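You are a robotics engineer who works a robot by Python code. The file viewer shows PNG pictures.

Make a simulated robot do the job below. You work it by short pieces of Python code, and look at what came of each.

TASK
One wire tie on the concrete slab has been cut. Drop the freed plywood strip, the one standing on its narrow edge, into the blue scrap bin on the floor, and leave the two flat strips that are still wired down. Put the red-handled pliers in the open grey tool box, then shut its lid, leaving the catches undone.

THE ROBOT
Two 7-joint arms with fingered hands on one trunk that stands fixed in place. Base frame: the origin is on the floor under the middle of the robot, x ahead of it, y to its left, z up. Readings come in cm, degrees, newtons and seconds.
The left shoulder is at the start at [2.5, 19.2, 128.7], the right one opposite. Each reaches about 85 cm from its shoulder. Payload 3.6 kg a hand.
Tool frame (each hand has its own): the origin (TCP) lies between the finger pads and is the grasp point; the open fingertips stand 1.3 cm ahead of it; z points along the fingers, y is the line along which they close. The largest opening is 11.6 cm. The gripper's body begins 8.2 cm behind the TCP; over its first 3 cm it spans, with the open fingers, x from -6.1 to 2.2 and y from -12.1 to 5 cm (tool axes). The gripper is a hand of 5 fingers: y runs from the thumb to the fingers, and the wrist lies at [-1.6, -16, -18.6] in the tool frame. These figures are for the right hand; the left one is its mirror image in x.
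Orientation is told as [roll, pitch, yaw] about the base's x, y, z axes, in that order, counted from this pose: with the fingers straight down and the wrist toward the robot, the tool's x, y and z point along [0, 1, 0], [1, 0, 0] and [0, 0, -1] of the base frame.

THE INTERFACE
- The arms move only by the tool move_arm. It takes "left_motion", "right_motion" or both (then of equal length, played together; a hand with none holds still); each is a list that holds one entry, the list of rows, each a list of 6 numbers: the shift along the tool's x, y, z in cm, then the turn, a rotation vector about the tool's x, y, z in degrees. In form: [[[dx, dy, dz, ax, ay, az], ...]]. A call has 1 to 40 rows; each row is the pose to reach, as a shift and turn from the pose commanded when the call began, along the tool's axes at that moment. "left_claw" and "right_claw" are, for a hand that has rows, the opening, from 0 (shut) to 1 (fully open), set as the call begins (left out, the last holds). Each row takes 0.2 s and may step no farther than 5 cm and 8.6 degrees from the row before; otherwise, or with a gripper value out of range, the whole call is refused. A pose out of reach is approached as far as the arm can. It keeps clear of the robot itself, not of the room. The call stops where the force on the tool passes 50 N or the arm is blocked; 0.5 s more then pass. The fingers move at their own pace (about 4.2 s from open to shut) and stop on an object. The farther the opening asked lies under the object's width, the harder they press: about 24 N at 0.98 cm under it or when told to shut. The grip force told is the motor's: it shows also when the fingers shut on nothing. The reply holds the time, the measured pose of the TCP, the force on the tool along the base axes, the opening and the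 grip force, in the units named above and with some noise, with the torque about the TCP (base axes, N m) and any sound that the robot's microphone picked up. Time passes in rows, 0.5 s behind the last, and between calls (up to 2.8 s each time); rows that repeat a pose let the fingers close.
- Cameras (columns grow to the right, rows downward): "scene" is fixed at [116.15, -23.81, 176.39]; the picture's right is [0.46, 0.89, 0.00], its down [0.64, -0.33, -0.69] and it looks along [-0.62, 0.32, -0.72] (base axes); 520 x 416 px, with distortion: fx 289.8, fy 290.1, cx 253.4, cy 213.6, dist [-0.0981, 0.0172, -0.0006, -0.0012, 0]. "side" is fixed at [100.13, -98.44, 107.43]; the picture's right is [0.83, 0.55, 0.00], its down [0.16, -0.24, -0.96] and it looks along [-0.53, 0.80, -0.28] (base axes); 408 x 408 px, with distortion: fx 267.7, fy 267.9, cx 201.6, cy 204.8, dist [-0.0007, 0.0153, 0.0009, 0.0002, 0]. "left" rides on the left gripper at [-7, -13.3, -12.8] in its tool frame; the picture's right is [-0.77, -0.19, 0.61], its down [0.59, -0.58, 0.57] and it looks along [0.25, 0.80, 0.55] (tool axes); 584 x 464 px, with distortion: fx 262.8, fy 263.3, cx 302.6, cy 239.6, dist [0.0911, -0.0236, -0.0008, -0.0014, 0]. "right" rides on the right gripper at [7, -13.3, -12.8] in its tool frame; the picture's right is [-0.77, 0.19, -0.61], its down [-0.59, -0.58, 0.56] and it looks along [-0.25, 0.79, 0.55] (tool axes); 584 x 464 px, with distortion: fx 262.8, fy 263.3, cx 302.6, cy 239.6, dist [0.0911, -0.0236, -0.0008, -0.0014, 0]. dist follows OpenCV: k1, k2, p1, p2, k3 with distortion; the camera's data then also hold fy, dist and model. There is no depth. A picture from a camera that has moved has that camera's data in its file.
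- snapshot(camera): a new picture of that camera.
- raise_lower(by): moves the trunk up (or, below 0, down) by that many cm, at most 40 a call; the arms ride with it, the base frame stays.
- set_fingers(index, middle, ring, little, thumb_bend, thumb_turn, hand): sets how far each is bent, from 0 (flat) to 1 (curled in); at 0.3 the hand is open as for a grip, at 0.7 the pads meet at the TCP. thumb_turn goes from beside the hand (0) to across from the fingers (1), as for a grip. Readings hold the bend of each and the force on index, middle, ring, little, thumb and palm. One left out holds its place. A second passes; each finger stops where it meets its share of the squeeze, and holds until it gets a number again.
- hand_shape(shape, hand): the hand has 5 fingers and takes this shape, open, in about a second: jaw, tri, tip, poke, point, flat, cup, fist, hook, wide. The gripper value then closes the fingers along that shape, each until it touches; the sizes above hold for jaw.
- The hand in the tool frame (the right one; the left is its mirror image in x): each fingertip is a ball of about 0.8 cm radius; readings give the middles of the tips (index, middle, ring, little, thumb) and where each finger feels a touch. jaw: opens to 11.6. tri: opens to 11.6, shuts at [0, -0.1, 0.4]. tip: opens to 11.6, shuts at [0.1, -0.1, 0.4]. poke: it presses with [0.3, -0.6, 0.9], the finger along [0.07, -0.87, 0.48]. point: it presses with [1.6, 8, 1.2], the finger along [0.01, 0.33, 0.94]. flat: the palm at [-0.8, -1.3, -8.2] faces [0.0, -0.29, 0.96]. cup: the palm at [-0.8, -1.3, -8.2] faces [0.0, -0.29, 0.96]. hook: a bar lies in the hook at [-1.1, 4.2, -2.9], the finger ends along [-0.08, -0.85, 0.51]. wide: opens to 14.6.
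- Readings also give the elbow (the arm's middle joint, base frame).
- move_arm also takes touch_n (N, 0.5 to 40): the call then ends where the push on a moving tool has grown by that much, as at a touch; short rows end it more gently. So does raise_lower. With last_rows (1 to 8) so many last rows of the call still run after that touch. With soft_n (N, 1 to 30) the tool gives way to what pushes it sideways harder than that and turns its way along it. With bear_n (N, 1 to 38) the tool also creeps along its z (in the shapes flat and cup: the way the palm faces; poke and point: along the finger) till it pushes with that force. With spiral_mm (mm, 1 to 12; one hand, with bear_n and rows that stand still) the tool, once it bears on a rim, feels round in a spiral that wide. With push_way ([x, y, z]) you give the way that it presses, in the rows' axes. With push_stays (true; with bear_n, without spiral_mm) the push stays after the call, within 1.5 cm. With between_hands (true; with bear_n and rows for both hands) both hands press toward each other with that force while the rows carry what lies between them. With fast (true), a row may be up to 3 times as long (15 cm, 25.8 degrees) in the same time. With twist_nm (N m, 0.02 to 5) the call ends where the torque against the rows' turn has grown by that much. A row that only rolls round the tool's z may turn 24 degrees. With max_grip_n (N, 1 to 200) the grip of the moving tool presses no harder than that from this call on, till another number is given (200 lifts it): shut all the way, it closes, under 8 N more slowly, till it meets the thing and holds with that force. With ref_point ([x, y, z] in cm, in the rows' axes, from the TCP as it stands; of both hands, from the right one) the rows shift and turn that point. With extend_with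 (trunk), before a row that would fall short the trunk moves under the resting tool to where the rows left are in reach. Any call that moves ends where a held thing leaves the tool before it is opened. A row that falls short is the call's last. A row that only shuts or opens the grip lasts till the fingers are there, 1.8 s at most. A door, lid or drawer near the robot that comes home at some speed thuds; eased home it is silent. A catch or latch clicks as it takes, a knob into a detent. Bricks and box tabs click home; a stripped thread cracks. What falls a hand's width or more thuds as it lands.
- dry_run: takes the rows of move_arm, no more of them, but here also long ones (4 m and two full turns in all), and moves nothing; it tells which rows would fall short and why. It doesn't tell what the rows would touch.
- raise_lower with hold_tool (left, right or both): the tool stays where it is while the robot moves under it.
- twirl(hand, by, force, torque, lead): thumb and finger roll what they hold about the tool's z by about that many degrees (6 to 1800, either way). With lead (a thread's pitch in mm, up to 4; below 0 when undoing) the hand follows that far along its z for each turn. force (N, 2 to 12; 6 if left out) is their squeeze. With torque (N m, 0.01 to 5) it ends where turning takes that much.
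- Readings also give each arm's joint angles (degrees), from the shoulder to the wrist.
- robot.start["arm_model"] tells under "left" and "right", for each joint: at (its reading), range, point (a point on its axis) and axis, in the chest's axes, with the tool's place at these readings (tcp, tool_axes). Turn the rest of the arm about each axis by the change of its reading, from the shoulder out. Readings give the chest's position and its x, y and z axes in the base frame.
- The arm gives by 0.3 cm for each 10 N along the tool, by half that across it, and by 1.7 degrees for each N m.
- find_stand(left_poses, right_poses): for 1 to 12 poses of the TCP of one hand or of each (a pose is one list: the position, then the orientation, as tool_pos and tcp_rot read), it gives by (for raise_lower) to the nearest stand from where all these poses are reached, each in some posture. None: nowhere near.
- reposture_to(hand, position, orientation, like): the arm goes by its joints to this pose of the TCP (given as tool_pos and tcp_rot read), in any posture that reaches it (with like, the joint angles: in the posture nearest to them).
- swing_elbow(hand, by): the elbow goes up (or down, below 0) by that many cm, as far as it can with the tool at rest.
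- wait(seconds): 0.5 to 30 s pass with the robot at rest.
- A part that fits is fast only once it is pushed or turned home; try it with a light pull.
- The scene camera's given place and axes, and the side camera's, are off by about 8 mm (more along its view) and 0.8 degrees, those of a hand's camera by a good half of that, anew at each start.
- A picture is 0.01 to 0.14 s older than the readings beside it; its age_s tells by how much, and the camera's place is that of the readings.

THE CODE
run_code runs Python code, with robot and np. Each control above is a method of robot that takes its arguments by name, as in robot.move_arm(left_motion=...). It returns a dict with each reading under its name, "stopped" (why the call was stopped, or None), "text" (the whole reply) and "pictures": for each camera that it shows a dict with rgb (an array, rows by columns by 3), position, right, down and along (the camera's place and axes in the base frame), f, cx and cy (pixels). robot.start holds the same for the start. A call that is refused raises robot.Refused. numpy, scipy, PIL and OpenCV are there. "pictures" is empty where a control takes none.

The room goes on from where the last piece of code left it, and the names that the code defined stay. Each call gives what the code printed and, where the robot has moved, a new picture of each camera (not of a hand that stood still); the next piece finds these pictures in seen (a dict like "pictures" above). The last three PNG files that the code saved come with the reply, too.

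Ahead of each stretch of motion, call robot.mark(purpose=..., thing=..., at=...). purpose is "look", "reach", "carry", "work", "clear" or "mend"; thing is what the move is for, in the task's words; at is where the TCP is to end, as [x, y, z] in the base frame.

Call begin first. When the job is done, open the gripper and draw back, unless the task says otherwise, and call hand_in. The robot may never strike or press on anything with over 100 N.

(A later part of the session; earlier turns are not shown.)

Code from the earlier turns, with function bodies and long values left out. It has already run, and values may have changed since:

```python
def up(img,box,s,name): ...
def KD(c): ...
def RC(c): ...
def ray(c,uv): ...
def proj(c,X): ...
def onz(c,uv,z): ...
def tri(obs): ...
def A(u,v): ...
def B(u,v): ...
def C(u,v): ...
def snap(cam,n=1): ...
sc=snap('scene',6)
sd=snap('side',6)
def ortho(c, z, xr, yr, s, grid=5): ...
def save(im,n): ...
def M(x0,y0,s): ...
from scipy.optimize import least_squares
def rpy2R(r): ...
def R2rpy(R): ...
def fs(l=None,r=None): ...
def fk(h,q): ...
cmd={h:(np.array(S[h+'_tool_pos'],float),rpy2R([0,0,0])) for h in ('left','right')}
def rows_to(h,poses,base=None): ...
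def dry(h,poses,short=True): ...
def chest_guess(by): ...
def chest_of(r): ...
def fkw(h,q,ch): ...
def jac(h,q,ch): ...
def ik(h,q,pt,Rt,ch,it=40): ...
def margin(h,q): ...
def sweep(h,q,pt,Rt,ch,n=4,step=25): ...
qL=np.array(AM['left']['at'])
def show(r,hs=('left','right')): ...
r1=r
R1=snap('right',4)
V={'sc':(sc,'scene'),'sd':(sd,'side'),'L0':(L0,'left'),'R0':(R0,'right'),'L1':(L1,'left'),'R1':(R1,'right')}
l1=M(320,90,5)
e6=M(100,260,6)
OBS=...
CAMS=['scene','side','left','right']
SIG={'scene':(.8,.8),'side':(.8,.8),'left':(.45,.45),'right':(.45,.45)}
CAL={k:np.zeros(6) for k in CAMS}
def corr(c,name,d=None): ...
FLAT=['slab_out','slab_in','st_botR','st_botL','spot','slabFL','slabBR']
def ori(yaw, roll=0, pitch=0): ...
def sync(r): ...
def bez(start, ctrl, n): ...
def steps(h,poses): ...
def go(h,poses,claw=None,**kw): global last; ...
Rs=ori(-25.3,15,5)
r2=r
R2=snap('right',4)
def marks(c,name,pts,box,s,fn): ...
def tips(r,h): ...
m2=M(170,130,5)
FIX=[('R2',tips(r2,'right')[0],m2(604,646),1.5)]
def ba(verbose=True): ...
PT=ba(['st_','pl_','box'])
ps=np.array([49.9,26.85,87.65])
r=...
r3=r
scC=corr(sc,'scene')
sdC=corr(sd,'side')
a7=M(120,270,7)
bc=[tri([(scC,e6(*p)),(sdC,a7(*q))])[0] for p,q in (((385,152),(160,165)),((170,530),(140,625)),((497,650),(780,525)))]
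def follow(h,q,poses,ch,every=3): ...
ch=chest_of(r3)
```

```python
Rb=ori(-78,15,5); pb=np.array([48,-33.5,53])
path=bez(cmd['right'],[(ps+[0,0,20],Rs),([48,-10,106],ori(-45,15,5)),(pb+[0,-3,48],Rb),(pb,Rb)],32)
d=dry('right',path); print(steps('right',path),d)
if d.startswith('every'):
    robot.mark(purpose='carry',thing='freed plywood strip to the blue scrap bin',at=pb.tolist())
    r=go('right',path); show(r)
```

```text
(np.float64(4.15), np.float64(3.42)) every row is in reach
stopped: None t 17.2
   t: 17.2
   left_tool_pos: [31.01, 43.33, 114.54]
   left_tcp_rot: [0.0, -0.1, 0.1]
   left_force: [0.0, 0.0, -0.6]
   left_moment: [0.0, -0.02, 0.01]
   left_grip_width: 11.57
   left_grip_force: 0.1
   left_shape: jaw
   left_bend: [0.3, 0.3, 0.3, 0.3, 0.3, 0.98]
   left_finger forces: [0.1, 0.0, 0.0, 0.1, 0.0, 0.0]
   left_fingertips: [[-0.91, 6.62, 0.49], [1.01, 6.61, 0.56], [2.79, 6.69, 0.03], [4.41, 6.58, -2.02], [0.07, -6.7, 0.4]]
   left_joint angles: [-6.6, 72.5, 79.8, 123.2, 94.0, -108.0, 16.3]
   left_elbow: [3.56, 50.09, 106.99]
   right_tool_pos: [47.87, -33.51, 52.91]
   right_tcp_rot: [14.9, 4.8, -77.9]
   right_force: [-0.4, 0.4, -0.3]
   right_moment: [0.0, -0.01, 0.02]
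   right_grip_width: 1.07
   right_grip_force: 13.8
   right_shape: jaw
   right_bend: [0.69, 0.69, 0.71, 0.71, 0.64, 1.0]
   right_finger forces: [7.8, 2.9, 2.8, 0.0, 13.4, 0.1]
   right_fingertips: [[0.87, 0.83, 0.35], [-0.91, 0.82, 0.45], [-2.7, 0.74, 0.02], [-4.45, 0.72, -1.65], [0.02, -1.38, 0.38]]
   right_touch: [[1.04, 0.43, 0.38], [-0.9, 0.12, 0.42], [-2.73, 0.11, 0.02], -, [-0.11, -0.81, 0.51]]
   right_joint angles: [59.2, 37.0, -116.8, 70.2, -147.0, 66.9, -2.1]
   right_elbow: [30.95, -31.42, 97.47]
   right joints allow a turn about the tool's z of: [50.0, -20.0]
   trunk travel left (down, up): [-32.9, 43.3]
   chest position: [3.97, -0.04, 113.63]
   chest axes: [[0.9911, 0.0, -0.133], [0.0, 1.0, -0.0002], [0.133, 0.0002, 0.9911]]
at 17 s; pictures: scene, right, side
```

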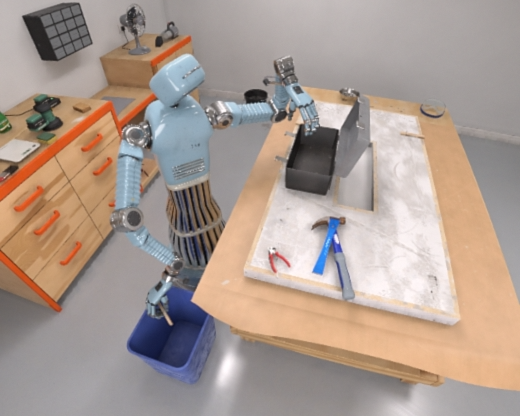

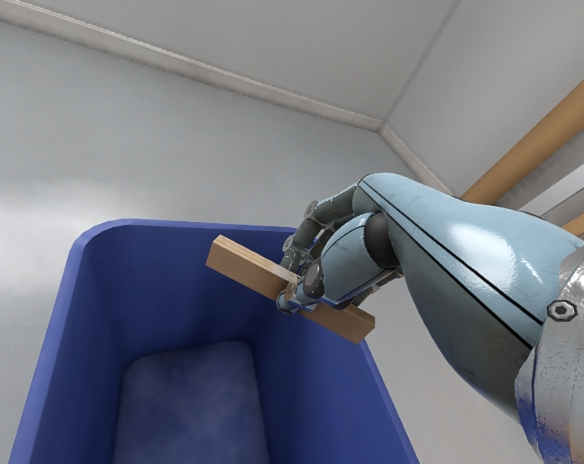

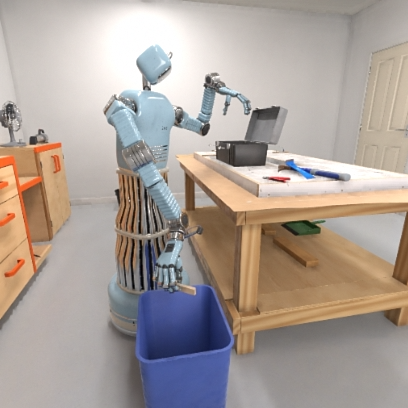

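```python
robot.mark(purpose='clear',thing='freed plywood strip, dropped into the blue scrap bin',at=pb.tolist())
r=go('right',[cmd['right']],claw=0.35); show(r,['right']); r4=r
```

```text
stopped: None t 18.7
   t: 18.7
   right_tool_pos: [48.05, -33.59, 52.89]
   right_tcp_rot: [14.9, 4.7, -77.9]
   right_force: [-0.4, -0.5, -0.1]
   right_mean force: [0.02, 0.02, 0.03]
   right_moment: [0.02, 0.0, 0.01]
   right_grip_width: 4.16
   right_grip_force: 0.0
   right_shape: jaw
   right_bend: [0.56, 0.56, 0.56, 0.56, 0.55, 1.0]
   right_finger forces: [0.1, 0.0, 0.0, 0.1, 0.0, 0.0]
   right_fingertips: [[0.89, 2.86, 0.53], [-1.01, 2.79, 0.43], [-2.77, 2.92, -0.1], [-4.41, 3.25, -1.71], [-0.01, -3.01, 0.54]]
   right_joint angles: [59.3, 37.1, -116.8, 70.4, -147.0, 67.0, -2.1]
   right_elbow: [31.12, -31.64, 97.65]
   right joints allow a turn about the tool's z of: [50.0, -20.0]
   trunk travel left (down, up): [-32.9, 43.3]
   chest position: [3.97, -0.04, 113.63]
   chest axes: [[0.9911, 0.0, -0.133], [0.0, 1.0, -0.0002], [0.133, 0.0002, 0.9911]]
   heard: thud
at 19 s; pictures: scene, right, side
```

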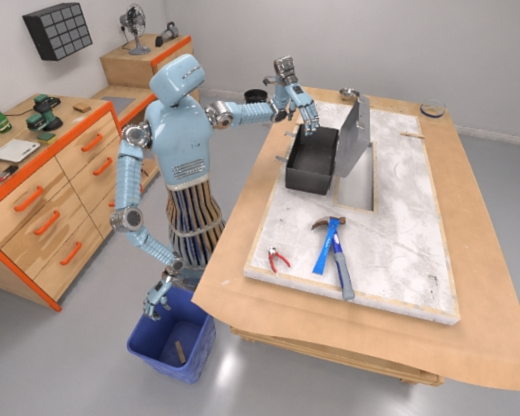

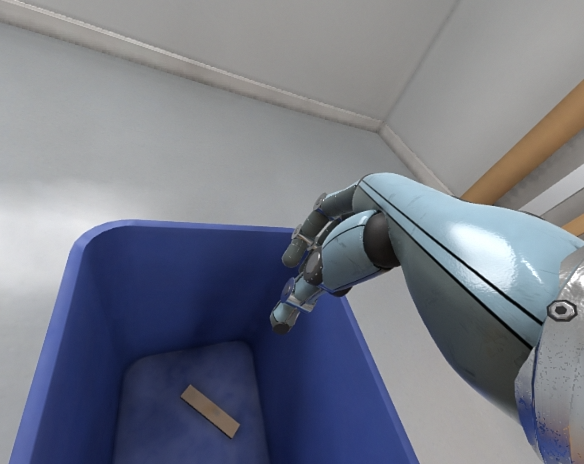

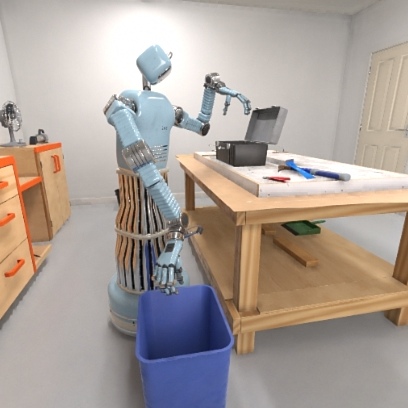

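```python
save(ortho(corr(R1,'right'),86.0,(56,76),(3,22),50,1),'a.png')
sync(r4); ch=chest_of(r4)
for roll,pitch in ((0,0),(5,0),(10,0),(15,0),(20,0),(10,-5)):
    Rp=ori(-92,roll,pitch); pp=np.array([65.3,12.3,87.0])
    path=bez(cmd['left'],[([52,28,116],ori(-50,roll/2,0)),(pp+[0,0,18],Rp),(pp,Rp)],24)
    print(roll,pitch,steps('left',path),dry('left',path))
    if roll==15: follow('left',r4['left_joint angles'],path,ch,2)
```

```text
0 0 (np.float64(3.5), np.float64(6.72)) left hand would fall short: row 24 (row 24: the arm is stretched; short by 0.8 cm and 0.0 degrees; the last pose is in reach with the trunk moved by -15.0 cm; with extend_with the robot looks for a place from which the rows are in reach)
5 0 (np.float64(3.5), np.float64(6.72)) every row is in reach
10 0 (np.float64(3.5), np.float64(6.75)) every row is in reach
15 0 (np.float64(3.5), np.float64(6.78)) every row is in reach
1 [ 33.  42. 115.] [  -5.   74.   75.  122.   95. -104.   14.] err 0.0 m 11 elb [  4.  50. 108.] wr [ 17.  45. 133.]
3 [ 37.  39. 115.] [ -2.  78.  65. 120.  97. -96.   9.] err 0.0 m 19 elb [  6.  50. 109.] wr [ 21.  44. 133.]
5 [ 42.  35. 114.] [  2.  84.  52. 116. 101. -85.   1.] err 0.0 m 28 elb [  8.  50. 112.] wr [ 27.  43. 132.]
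7 [ 47.  31. 113.] [ 11.  93.  30. 110. 110. -70. -13.] err 0.0 m 34 elb [ 10.  50. 116.] wr [ 34.  41. 131.]
9 [ 52.  26. 111.] [ 52.  99. -23. 104. 123. -58. -32.] err 0.0 m 40 elb [ 15.  49. 121.] wr [ 41.  39. 129.]
11 [ 56.  22. 108.] [ 61.  81. -28.  95. 115. -66. -41.] err 0.0 m 49 elb [ 23.  46. 116.] wr [ 47.  36. 126.]
13 [ 60.  18. 104.] [ 66.  69. -33.  84. 113. -71. -54.] err 0.0 m 44 elb [ 28.  43. 113.] wr [ 53.  34. 123.]
15 [ 62.  16. 100.] [ 68.  59. -36.  74. 112. -73. -66.] err 0.0 m 42 elb [ 31.  40. 111.] wr [ 58.  31. 119.]
17 [64. 14. 96.] [ 69.  52. -38.  65. 111. -74. -76.] err 0.0 m 41 elb [ 33.  37. 109.] wr [ 60.  30. 114.]
19 [65. 13. 92.] [ 68.  48. -39.  59. 110. -74. -83.] err 0.0 m 41 elb [ 34.  35. 107.] wr [ 62.  29. 110.]
21 [65. 12. 89.] [ 67.  45. -40.  55. 110. -73. -87.] err 0.0 m 42 elb [ 34.  34. 106.] wr [ 63.  28. 107.]
23 [65. 12. 87.] [ 66.  44. -40.  53. 109. -73. -90.] err 0.0 m 42 elb [ 34.  33. 105.] wr [ 63.  28. 105.]
20 0 (np.float64(3.5), np.float64(6.84)) every row is in reach
10 -5 (np.float64(3.5), np.float64(6.72)) every row is in reach
at 19 s; pictures: scene, side, a.png
```

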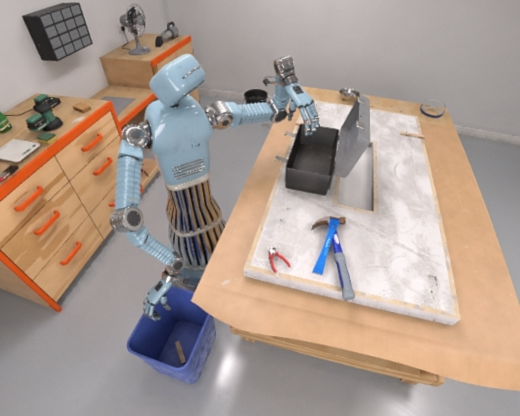

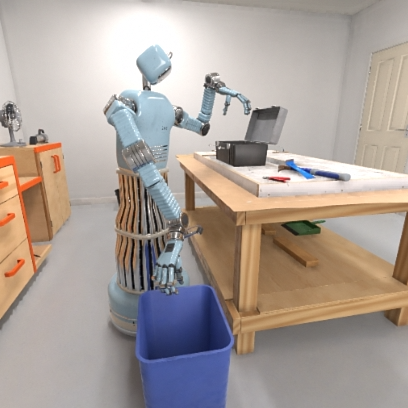

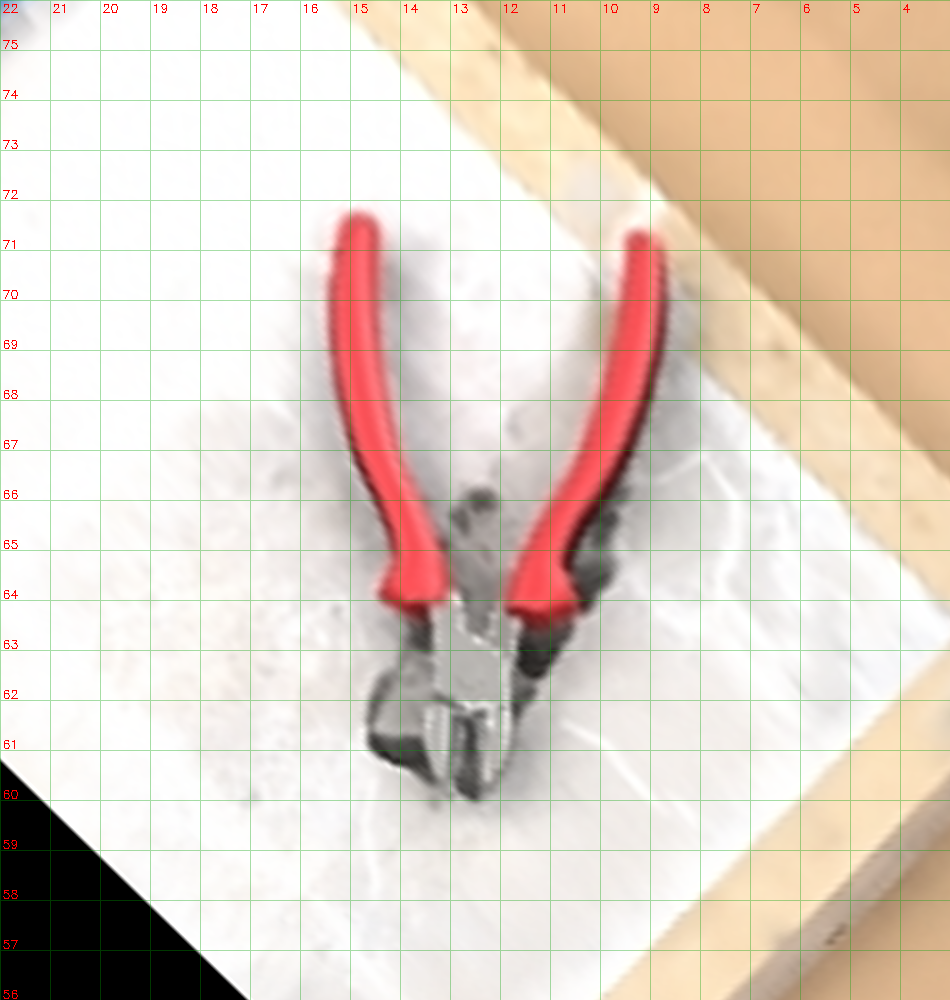

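```python
st=(np.array(r1['right_tool_pos']),rpy2R(r1['right_tcp_rot'])); p_=np.array([49.4,26.8,87.9])
q=follow('right',r1['right_joint angles'],bez(st,[(p_+[1,-3,18],Rs),(p_+[0,0,5],Rs)],32),chest_of(r1),99); print(r2['right_joint angles'],r2['right_elbow'])
q=follow('right',r3['right_joint angles'],bez((ps,Rs),[(ps+[0,0,20],Rs),([48,-10,106],ori(-45,15,5)),(pb+[0,-3,48],Rb),(pb,Rb)],64),chest_of(r3),99); print(r4['right_joint angles'],r4['right_elbow'])
print(ik('left',qL,np.array(r1['left_tool_pos']),rpy2R(r1['left_tcp_rot']),chest_of(r1))[0],r1['left_joint angles'])
Rp=ori(-87,7,0); pp=np.array([65.1,12.35,86.9])
path=bez(cmd['left'],[([56,28,120],ori(-50,3,0)),(pp+[0,0,22],Rp),(pp,Rp)],24)
print(steps('left',path),dry('left',path)); follow('left',r4['left_joint angles'],path,ch,2)
s=snap('side',4); up(s['rgb'],(150,60,300,190),7,'a.png')
s=snap('scene',4); up(s['rgb'],(200,40,380,210),6,'b.png')
```

```text
31 [49. 27. 93.] [ 108.   -7.  -82.   70. -126.   96.  -49.] err 0.0 m 16 elb [ 34.  -1. 116.] wr [ 34.  27. 112.]
[114.5, -5.9, -88.1, 70.3, -117.7, 90.2, -45.3] [34.05, -0.75, 118.79]
63 [ 48. -34.  53.] [  56.   39. -109.   71. -151.   69.   -6.] err 0.0 m 13 elb [ 30. -33.  97.] wr [ 39. -21.  72.]
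[59.3, 37.1, -116.8, 70.4, -147.0, 67.0, -2.1] [31.12, -31.64, 97.65]
[ -16.79   72.92   83.65  123.1    95.93 -101.03   15.23] [-6.6, 72.4, 79.8, 123.2, 93.9, -108.0, 16.3]
(np.float64(3.46), np.float64(6.39)) every row is in reach
1 [ 34.  42. 115.] [  -5.   75.   74.  121.   95. -103.   14.] err 0.0 m 12 elb [  5.  50. 108.] wr [ 18.  45. 134.]
3 [ 38.  39. 116.] [ -2.  81.  64. 117.  98. -95.   9.] err 0.0 m 20 elb [  7.  50. 111.] wr [ 23.  44. 134.]
5 [ 43.  35. 116.] [  3.  89.  48. 110. 105. -82.   0.] err 0.0 m 33 elb [  9.  50. 115.] wr [ 29.  43. 134.]
7 [ 48.  31. 115.] [ 11. 106.  22. 102. 124. -63. -18.] err 0.0 m 40 elb [ 10.  49. 123.] wr [ 36.  41. 134.]
9 [ 53.  26. 114.] [-18. 130.  26.  89. 164. -50. -56.] err 0.0 m 0 elb [ 15.  42. 132.] wr [ 43.  39. 132.]
11 [ 57.  22. 111.] [-39. 142.  39.  76. 177. -54. -74.] err 0.0 m -13 elb [ 21.  39. 132.] wr [ 50.  36. 130.]
13 [ 61.  18. 107.] [-54. 152.  47.  63. 184. -60. -86.] err 0.0 m -20 elb [ 27.  35. 129.] wr [ 55.  34. 126.]
15 [ 63.  16. 103.] [-65. 161.  51.  50. 187. -66. -94.] err 0.0 m -23 elb [ 31.  32. 125.] wr [ 59.  31. 121.]
17 [64. 14. 98.] [ -74.  169.   54.   38.  189.  -70. -100.] err 0.0 m -25 elb [ 33.  29. 121.] wr [ 62.  30. 116.]
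19 [65. 13. 93.] [ -82.  177.   55.   25.  190.  -75. -104.] err 0.0 m -30 elb [ 35.  26. 116.] wr [ 63.  29. 112.]
21 [65. 12. 89.] [ -89.  183.   54.   13.  193.  -78. -106.] err 0.3 m -36 elb [ 35.  23. 111.] wr [ 63.  28. 108.]
23 [65. 12. 87.] [ -88.  182.   48.   19.  199.  -74. -110.] err 0.8 m -35 elb [ 35.  23. 109.] wr [ 63.  28. 106.]
at 19 s; pictures: scene, side, a.png, b.png
```

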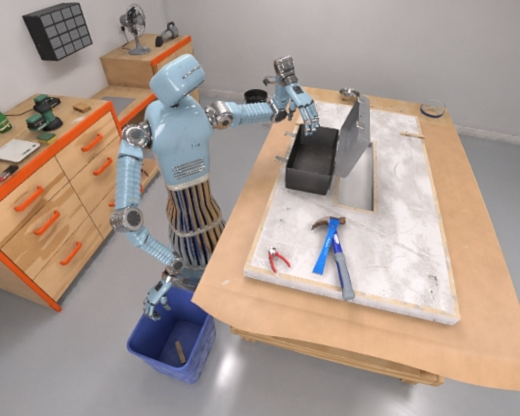

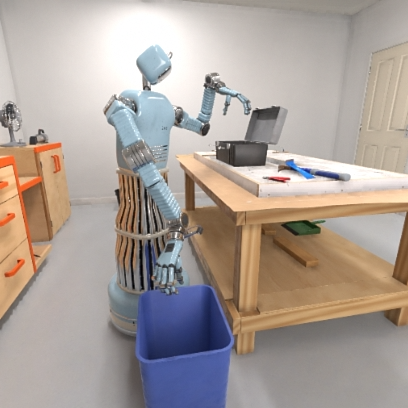

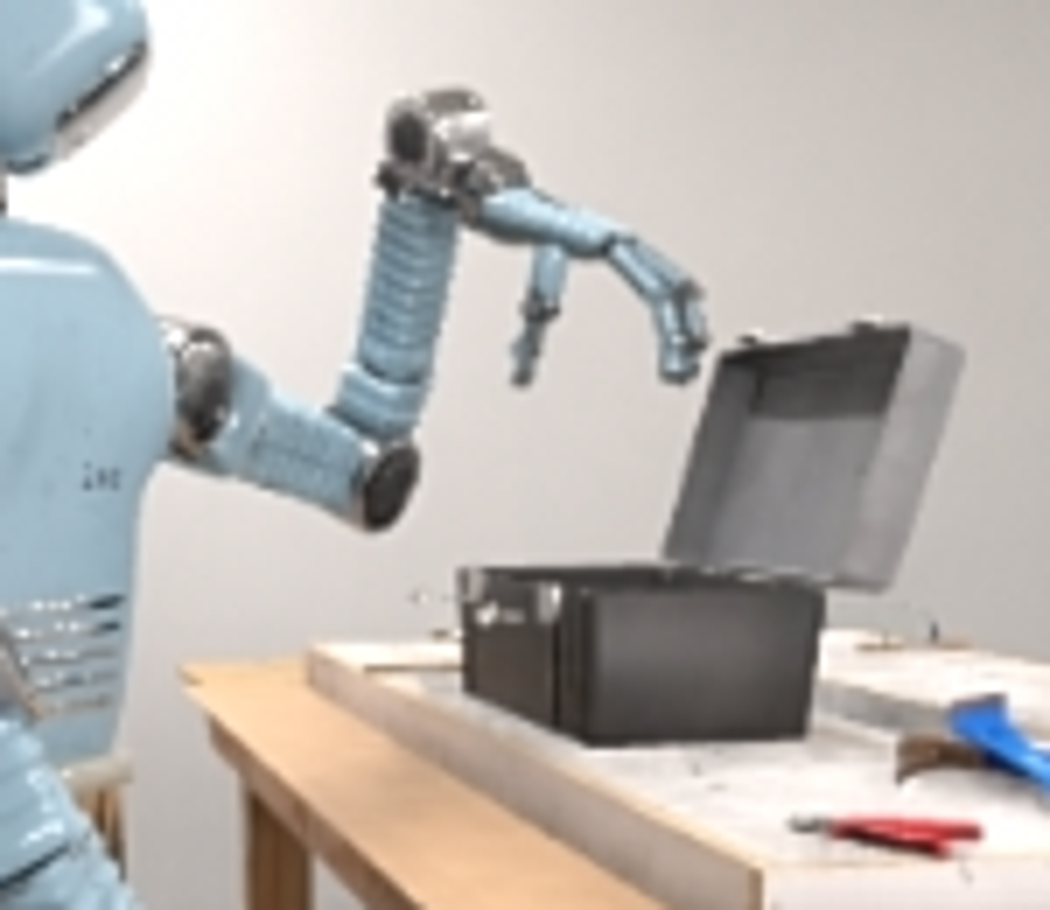

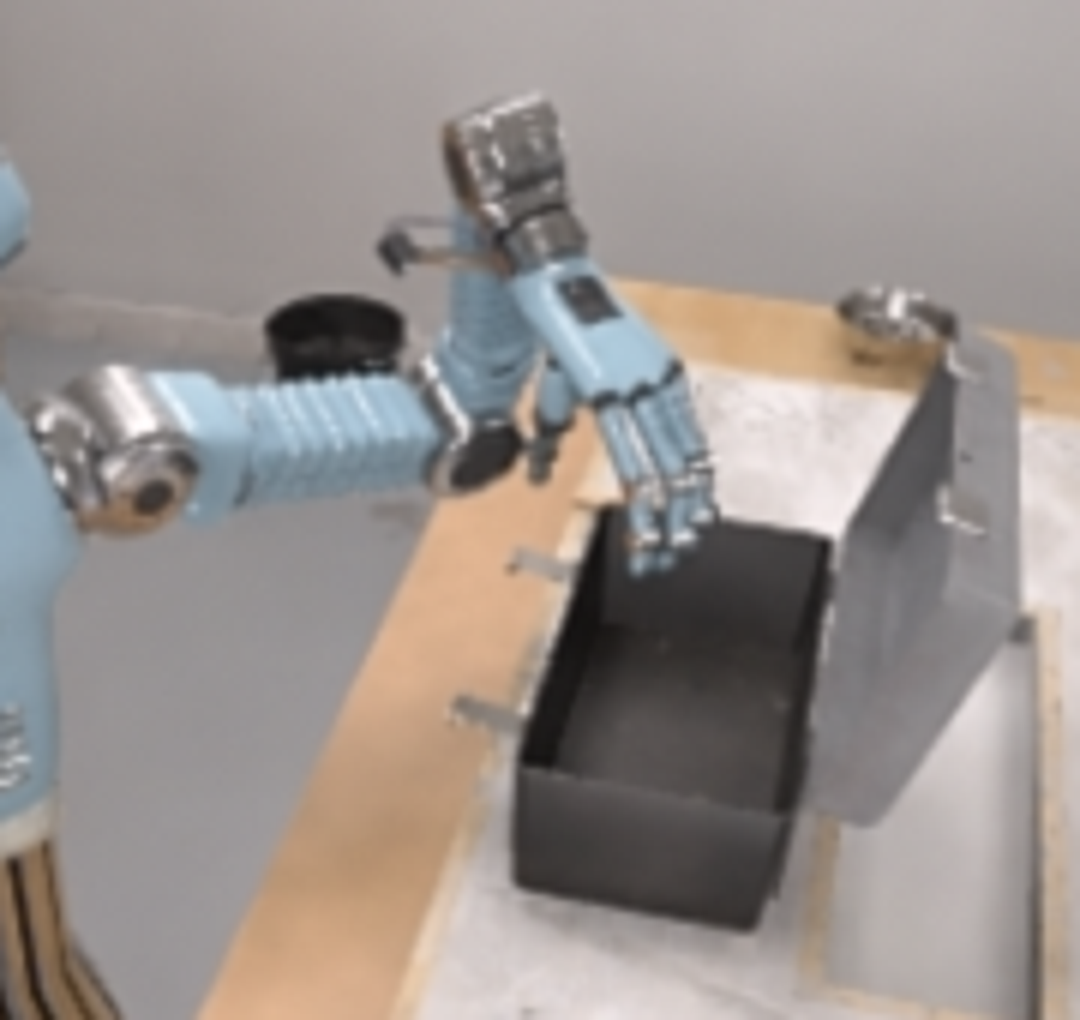

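```python
Rp=ori(-87,8,0); pp=np.array([65.1,12.35,86.9])
pl=bez(cmd['left'],[([54,28,118],ori(-50,4,0)),(pp+[-1,0,19],Rp),(pp+[0,0,4],Rp)],22)
pr=bez(cmd['right'],[([41,-39,64],ori(-78,15,5))],22)
o=robot.dry_run(left_motion=[rows_to('left',pl+[(pp,Rp)])],right_motion=[rows_to('right',pr+[pr[-1]])]); print(o['text'],steps('left',pl))
if o['text'].startswith('every'):
    robot.mark(purpose='reach',thing='red-handled pliers',at=pp.tolist())
    r=robot.hand_shape(shape='tri',hand='left'); print(r['stopped'],r['left_fingertips'])
    r=robot.move_arm(left_motion=[rows_to('left',pl)],right_motion=[rows_to('right',pr)],left_claw=0.56,right_claw=1.0)
    cmd['left']=pl[-1]; cmd['right']=pr[-1]; show(r); r5=r
```

```text
every row is in reach
left fingertips at the last pose, as now bent (base frame): [[64.5, 5.7, 86.3], [66.3, 5.8, 86.6], [68.1, 5.9, 87.3], [69.4, 6.0, 89.5], [64.7, 19.0, 86.6]]
right fingertips at the last pose, as now bent (base frame): [[42.4, -41.4, 63.4], [40.6, -41.7, 62.9], [38.7, -42.2, 63.0], [36.9, -43.0, 64.1], [40.4, -36.0, 63.7]] (np.float64(3.74), np.float64(7.0))
None [[-0.97, 6.68, 0.58], [1.01, 6.61, 0.56], [2.76, -2.44, -4.57], [3.79, -2.91, -5.24], [0.07, -6.7, 0.4]]
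stopped: None t 25.0
   t: 25.0
   left_tool_pos: [64.93, 12.32, 90.92]
   left_tcp_rot: [7.6, 0.0, -86.8]
   left_force: [-0.1, -0.6, -0.4]
   left_moment: [0.01, 0.0, 0.01]
   left_grip_width: 6.51
   left_grip_force: 0.0
   left_shape: tri
   left_bend: [0.48, 0.48, 0.95, 0.96, 0.47, 1.0]
   left_finger forces: [0.0, 0.1, 0.0, 0.0, 0.1, 0.0]
   left_fingertips: [[-0.9, 3.99, 0.47], [1.01, 4.0, 0.44], [2.47, -2.63, -5.09], [3.73, -2.93, -6.0], [-0.04, -4.14, 0.59]]
   left_joint angles: [67.5, 42.0, -31.4, 53.8, 101.6, -79.9, -76.3]
   left_elbow: [34.61, 32.64, 105.9]
   right_tool_pos: [40.83, -39.0, 63.84]
   right_tcp_rot: [14.9, 5.0, -78.0]
   right_force: [-0.2, -0.4, 0.0]
   right_moment: [-0.01, 0.0, 0.01]
   right_grip_width: 11.51
   right_grip_force: 0.0
   right_shape: jaw
   right_bend: [0.3, 0.3, 0.3, 0.3, 0.24, 0.97]
   right_finger forces: [0.0, 0.0, 0.0, 0.0, 0.0, 0.0]
   right_fingertips: [[0.89, 6.58, 0.46], [-0.95, 6.48, 0.49], [-2.73, 6.69, -0.1], [-4.41, 6.69, -1.92], [-0.07, -6.62, 0.39]]
   right_joint angles: [67.5, 61.8, -121.4, 107.9, -154.8, 77.5, 4.6]
   right_elbow: [28.94, -41.16, 107.43]
   left joints allow a turn about the tool's z of: [10.0, -140.0]
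   right joints allow a turn about the tool's z of: [130.0, -10.0]
   trunk travel left (down, up): [-32.9, 43.3]
   chest position: [3.99, -0.07, 113.62]
   chest axes: [[0.9911, 0.0, -0.1331], [0.0, 1.0, 0.0001], [0.1331, -0.0001, 0.9911]]
at 25 s; pictures: scene, right, left, side
```

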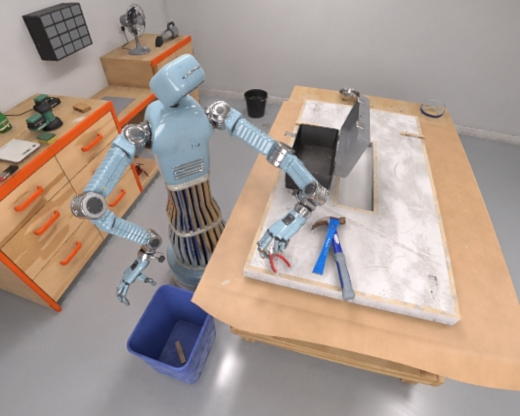

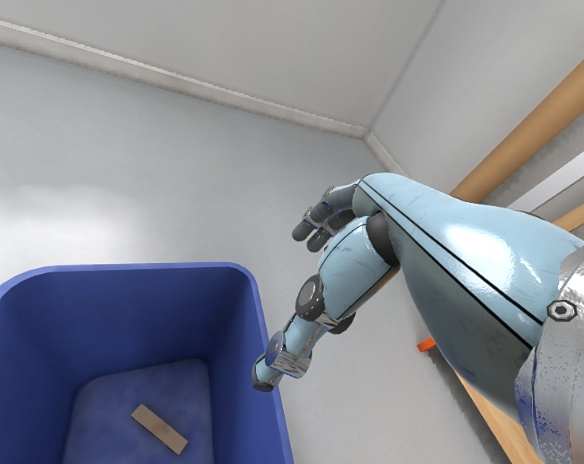

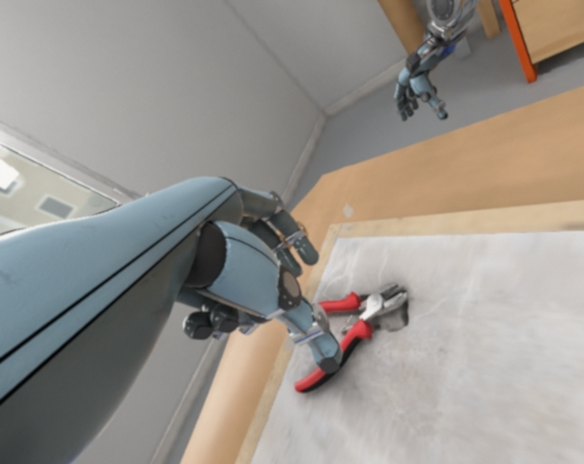

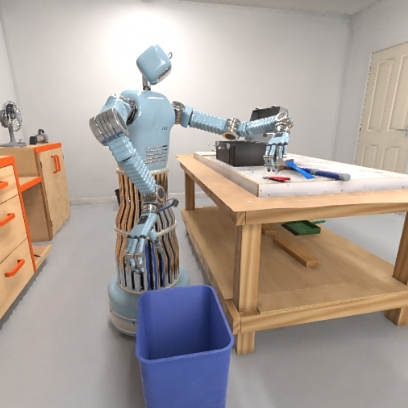

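```python
L5=snap('left',6); s5=snap('side',6)
pts=[PT[k] for k in ('pl_h1','pl_h2','pl_g1','pl_g2','pl_tip','slab_in','slab_out','paper','paperspot')]+list(tips(r5,'left'))
marks(L5,'left',pts,(250,160,440,410),5,'a.png')
marks(s5,'side',[r5['left_elbow'],PT['boxFR']]+list(tips(r5,'left')),(200,95,320,195),10,'b.png')
follow('left',r5['left_joint angles'],bez(cmd['left'],[(pp,Rp)],6),chest_of(r5),2)
```

```text
1 [65. 12. 90.] [ 67.  41. -31.  52. 101. -79. -78.] err 0.0 m 36 elb [ 35.  32. 105.] wr [ 63.  28. 108.]
3 [65. 12. 88.] [ 66.  40. -32.  51. 101. -78. -80.] err 0.0 m 37 elb [ 35.  32. 105.] wr [ 63.  28. 107.]
5 [65. 12. 87.] [ 65.  40. -32.  50. 101. -78. -81.] err 0.0 m 37 elb [ 35.  32. 104.] wr [ 63.  28. 106.]
at 25 s; pictures: a.png, b.png
```

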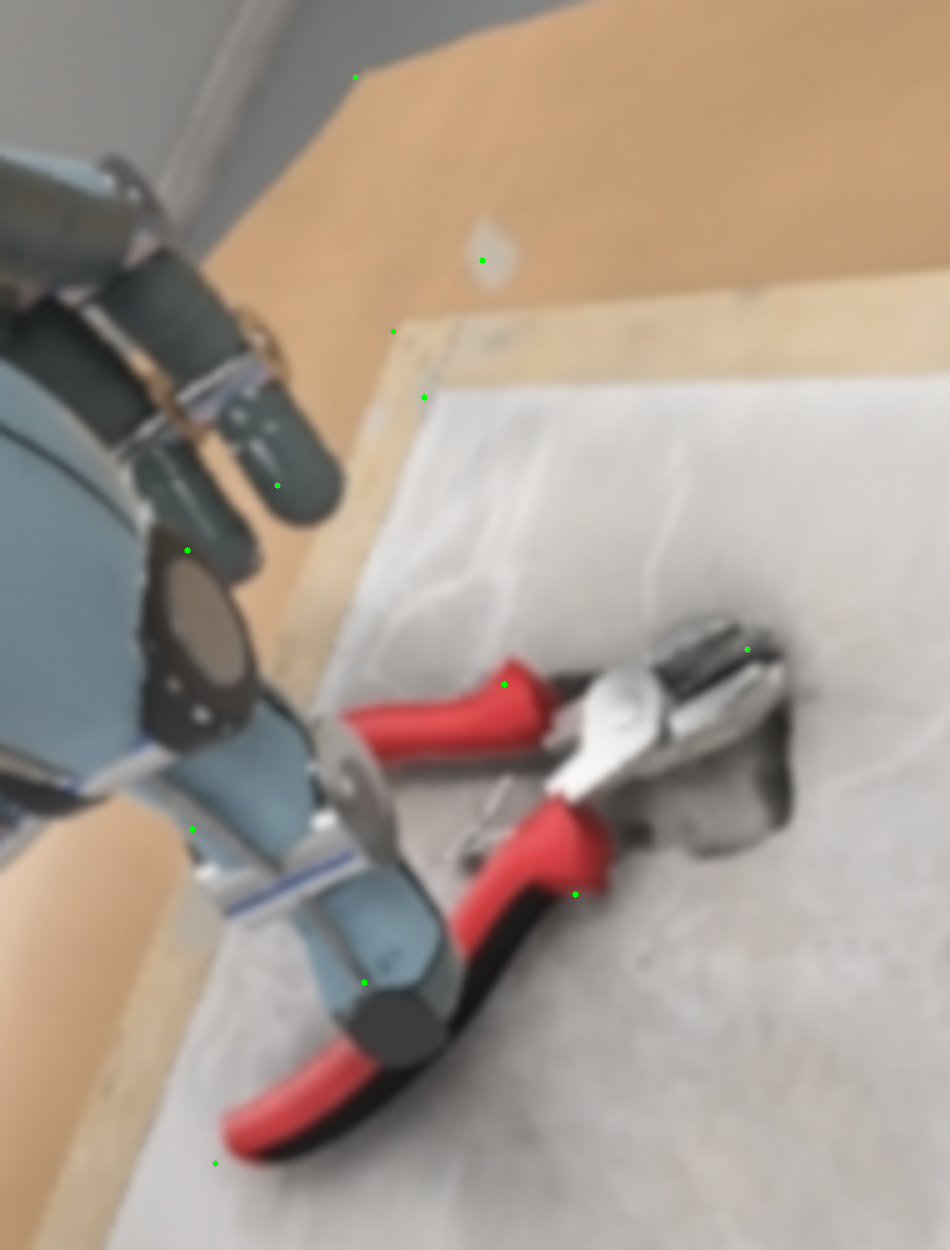

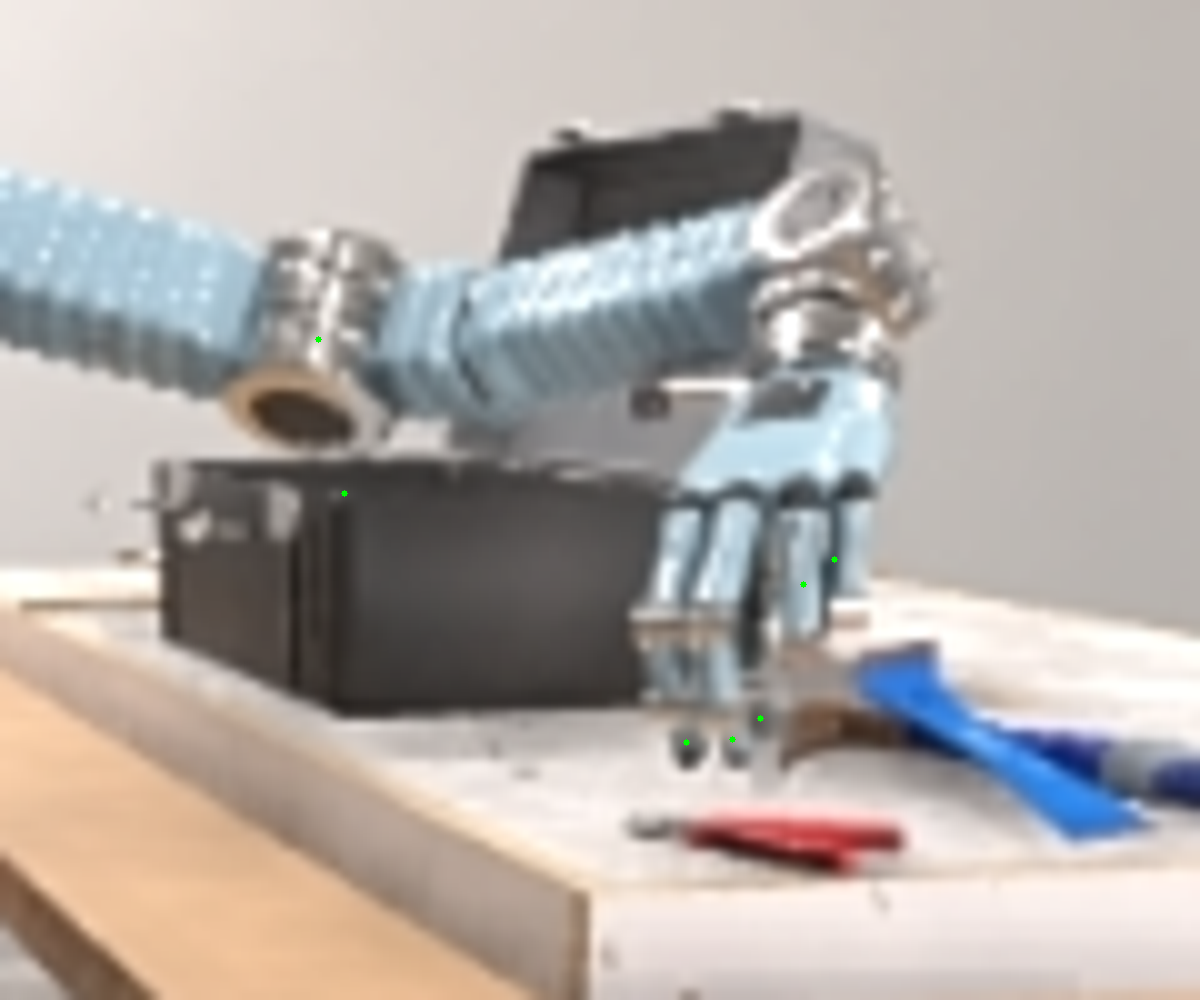

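```python
V['L5']=(L5,'left'); m5=M(250,160,5); m5s=M(200,95,10)
for k,uv in {'pl_h2':(232,1138),'pl_g1':(513,661),'pl_g2':(600,886),'pl_tip':(762,644),'slab_in':(437,388),'slab_out':(403,322),'paper':(360,76),'paperspot':(491,255)}.items(): OBS[k]['L5']=m5(*uv)
t5=tips(r5,'left')
FIX+= [('L5',t5[0],m5(302,484),1.5),('L5',t5[1],m5(222,548),2.5),('sd',t5[0],m5s(686,748),0.7)]
PT=ba(['pl_','box','lid','hook','catch'])
save(ortho(corr(L5,'left'),PT['pl_g1'][2],(56,76),(3,22),45,1),'a.png')
```

```text
scene [-0.11 -0.02  0.38  0.87 -0.83 -1.35]
side [ 0.71  0.06 -0.81  0.08 -0.32 -0.22]
left [-0.55 -0.26  0.66 -0.15 -0.07 -0.02]
right [ 0.43  0.29 -1.02 -0.22 -0.2  -0.03]
slab z 85.6 0.17
pl_h1 [71.03  9.13 86.35] [0.15 0.14 0.21] {'sc': 0.3, 'sd': 1.0, 'L0': 0.5, 'R0': 0.4, 'L1': 0.8, 'R1': 0.3}
pl_h2 [71.46 14.76 86.27] [0.14 0.13 0.18] {'sc': 0.3, 'sd': 0.0, 'L0': 0.8, 'R0': 0.1, 'L1': 0.4, 'R1': 0.2, 'L5': 0.3}
pl_g1 [63.76 10.55 86.3 ] [0.12 0.13 0.18] {'L0': 0.6, 'R0': 0.2, 'L1': 0.7, 'R1': 0.2, 'L5': 0.4}
pl_g2 [63.99 14.36 85.96] [0.12 0.13 0.19] {'L0': 0.6, 'R0': 0.4, 'L1': 0.9, 'R1': 0.5, 'L5': 0.5}
pl_tip [60.09 12.69 86.09] [0.11 0.13 0.18] {'sd': 0.5, 'L0': 0.3, 'R0': 0.3, 'L1': 1.2, 'R1': 0.5, 'L5': 0.5}
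boxFR [34.41 36.42 98.06] [0.16 0.11 0.29] {'sc': 0.1, 'sd': 0.5, 'L0': 0.4, 'L1': 0.3}
boxBR [48.33 50.24 97.76] [0.22 0.16 0.27] {'sc': 0.2, 'sd': 0.3, 'L0': 0.6, 'L1': 0.5}
boxFL [ 6.77 63.7  97.65] [0.83 0.86 0.54] {'sc': 0.2, 'sd': 0.2}
boxBL [21.38 77.41 98.06] [0.8  0.99 0.57] {'sc': 0.5, 'sd': 0.7}
boxfloorBR [46.8  50.18 86.61] [0.7  0.35 1.15] {'L0': 0.6, 'L1': 0.5}
lidR [ 52.59  54.73 117.47] [0.47 0.65 0.4 ] {'sc': 0.5, 'sd': 0.8}
lidRb [ 55.36  58.27 116.33] [0.43 0.64 0.39] {'sc': 0.2, 'sd': 0.2}
lidRbb [51.99 54.84 97.62] [0.44 0.63 0.45] {'sc': 0.0, 'sd': 0.1}
lidL [ 25.55  80.91 117.54] [0.73 0.96 0.47] {'sc': 0.1, 'sd': 0.1}
hookR [ 46.19  60.51 118.49] [0.5  0.69 0.4 ] {'sc': 0.2, 'sd': 0.3}
hookL [ 30.19  76.16 118.6 ] [0.67 0.89 0.45] {'sc': 0.1, 'sd': 0.1}
catchR [23.93 37.8  95.59] [0.14 0.12 0.36] {'sc': 0.2, 'sd': 0.7, 'L1': 0.0}
catchL [ 8.11 53.35 95.81] [0.78 0.76 0.52] {'sc': 0.3, 'sd': 0.3}
at 25 s; pictures: a.png
```

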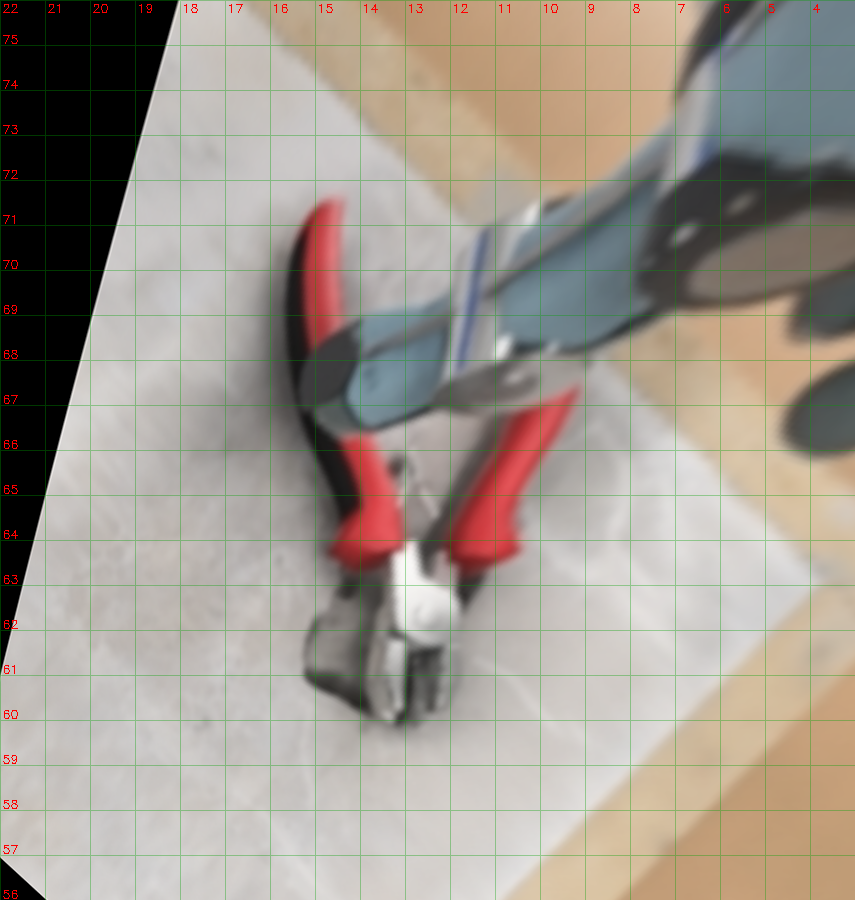

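```python
pp=np.array([65.2,12.4,86.85])
for roll in (2,3,4):
    Rp=ori(-87,roll,0); pth=bez(cmd['left'],[(pp,Rp)],6)
    print(roll,dry('left',pth)); follow('left',r5['left_joint angles'],pth,chest_of(r5),3)
    print((pp+np.array(r5['left_fingertips'])@Rp.T)[[0,1,4]])
```

```text
2 every row is in reach
2 [65. 12. 89.] [ 69.  39. -32.  46. 102. -82. -80.] err 0.0 m 33 elb [ 36.  31. 106.] wr [ 64.  28. 108.]
5 [65. 12. 87.] [ 71.  36. -33.  37. 102. -83. -84.] err 0.0 m 32 elb [ 36.  29. 106.] wr [ 65.  28. 106.]
[[64.53  8.37 86.35]
 [66.43  8.46 86.45]
 [64.96 16.53 86.26]]
3 every row is in reach
2 [65. 12. 89.] [ 69.  40. -32.  47. 102. -81. -80.] err 0.0 m 34 elb [ 35.  31. 106.] wr [ 64.  28. 108.]
5 [65. 12. 87.] [ 70.  37. -33.  39. 102. -82. -83.] err 0.0 m 33 elb [ 36.  30. 106.] wr [ 65.  28. 106.]
[[64.54  8.37 86.33]
 [66.44  8.46 86.46]
 [64.97 16.53 86.26]]
4 every row is in reach
2 [65. 12. 89.] [ 68.  40. -32.  48. 102. -81. -80.] err 0.0 m 34 elb [ 35.  31. 106.] wr [ 64.  28. 108.]
5 [65. 12. 87.] [ 69.  37. -33.  42. 102. -82. -83.] err 0.0 m 33 elb [ 36.  30. 105.] wr [ 65.  28. 106.]
[[64.54  8.37 86.32]
 [66.45  8.46 86.48]
 [64.98 16.53 86.26]]
at 25 s; pictures: scene, side
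```

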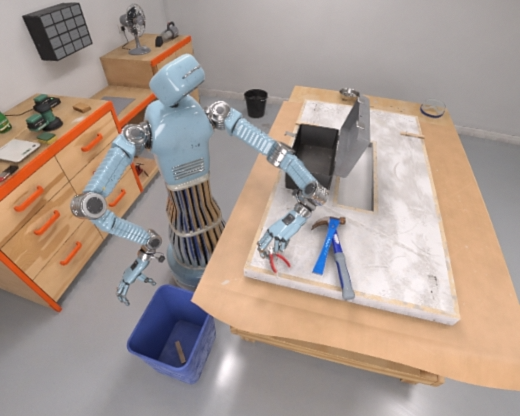

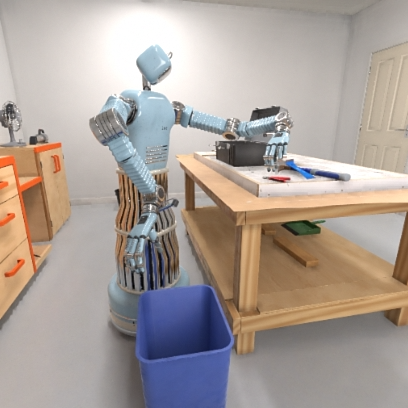

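```python
Rp=ori(-87,3,0); pp=np.array([65.25,12.4,86.75])
pth=bez(cmd['left'],[(pp+[0,0,0.9],Rp)],6)[:-1]+[(pp+[0,0,z],Rp) for z in (0.85,0.6,0.42,0.27,0.13,0)]
robot.mark(purpose='reach',thing='red-handled pliers',at=pp.tolist())
r=go('left',pth,claw=0.5,touch_n=2); show(r,['left']); r6=r
print(tips(r,'left'))
```

```text
RESYNC
stopped: stopped in row 11 (left hand): the force on the tool changed by as much as was asked; the commanded pose now lies on the row's line, as far along as the tool got t 28.3
   t: 28.3
   left_tool_pos: [65.1, 12.37, 86.79]
   left_tcp_rot: [3.0, -0.2, -86.8]
   left_force: [-0.7, 0.4, 1.7]
   left_moment: [-0.05, 0.01, 0.02]
   left_grip_width: 5.77
   left_grip_force: 0.1
   left_shape: tri
   left_bend: [0.5, 0.5, 0.95, 0.96, 0.5, 1.0]
   left_finger forces: [1.3, 0.1, 0.0, 0.0, 0.0, 0.0]
   left_fingertips: [[-0.88, 3.71, 0.41], [1.0, 3.7, 0.45], [2.56, -2.72, -5.13], [3.73, -2.93, -6.0], [-0.03, -3.7, 0.49]]
   left_touch: [[-1.26, 3.68, 1.29], -, -, -, -]
   left_joint angles: [69.3, 37.0, -32.3, 40.8, 101.5, -82.3, -82.3]
   left_elbow: [35.54, 29.77, 105.27]
   left joints allow a turn about the tool's z of: [0.0, -170.0]
   trunk travel left (down, up): [-32.9, 43.3]
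   chest position: [3.98, -0.07, 113.62]
   chest axes: [[0.9911, 0.0001, -0.1331], [-0.0001, 1.0, 0.0001], [0.1331, -0.0001, 0.9911]]
   stopped in row 11 (left hand): the force on the tool changed by as much as was asked; the commanded pose now lies on the row's line, as far along as the tool got
[[64.45  8.62 86.35]
 [66.33  8.73 86.41]
 [67.23 15.23 92.04]
 [68.34 15.51 92.97]
 [64.89 16.06 86.29]]
at 28 s; pictures: scene, left, side
```

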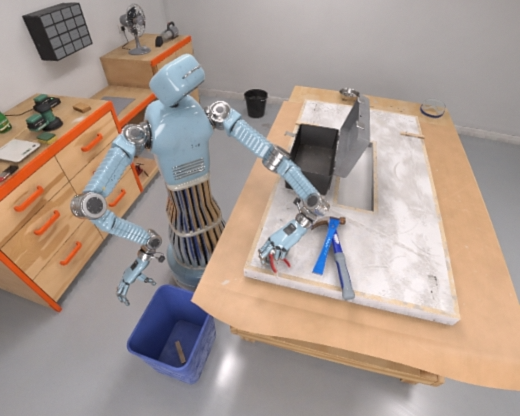

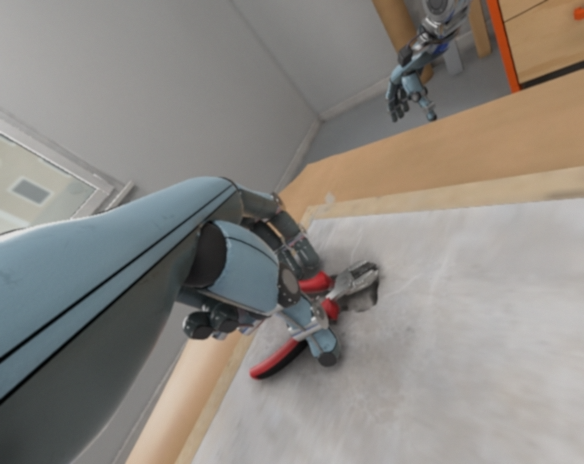

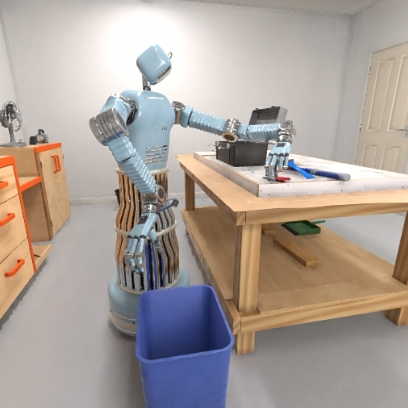

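```python
p0,R0_=cmd['left']
r=go('left',[(p0+[0,0,0.05],R0_)]*7,claw=0.0,max_grip_n=14); show(r,['left']); r7=r
L7=snap('left',5); marks(L7,'left',[],(220,200,420,400),5,'a.png')
```

```text
stopped: None t 31.0
   t: 31.0
   left_tool_pos: [65.01, 12.38, 86.93]
   left_tcp_rot: [3.1, -0.1, -86.8]
   left_force: [-0.3, 0.4, -0.4]
   left_mean force: [-0.22, 0.06, 0.47]
   left_moment: [-0.02, 0.0, 0.02]
   left_grip_width: 2.96
   left_grip_force: 10.4
   left_shape: tri
   left_bend: [0.59, 0.6, 1.0, 1.0, 0.6, 1.0]
   left_finger forces: [5.8, 4.2, 0.0, 0.0, 9.1, 0.0]
   left_fingertips: [[-1.02, 2.31, 0.38], [0.88, 2.15, 0.39], [2.64, -2.51, -6.52], [3.8, -2.64, -7.04], [0.01, -2.34, 0.44]]
   left_touch: [[-1.01, 1.81, 0.5], [1.15, 1.65, 0.54], -, -, [0.01, -1.82, 0.62]]
   left_joint angles: [69.4, 37.0, -32.3, 40.7, 101.5, -82.3, -82.4]
   left_elbow: [35.99, 29.93, 105.51]
   left joints allow a turn about the tool's z of: [0.0, -170.0]
   trunk travel left (down, up): [-32.9, 43.3]
   chest position: [3.99, -0.07, 113.62]
   chest axes: [[0.9911, 0.0, -0.1331], [0.0, 1.0, 0.0001], [0.1331, -0.0001, 0.9911]]
at 31 s; pictures: scene, left, side, a.png
```

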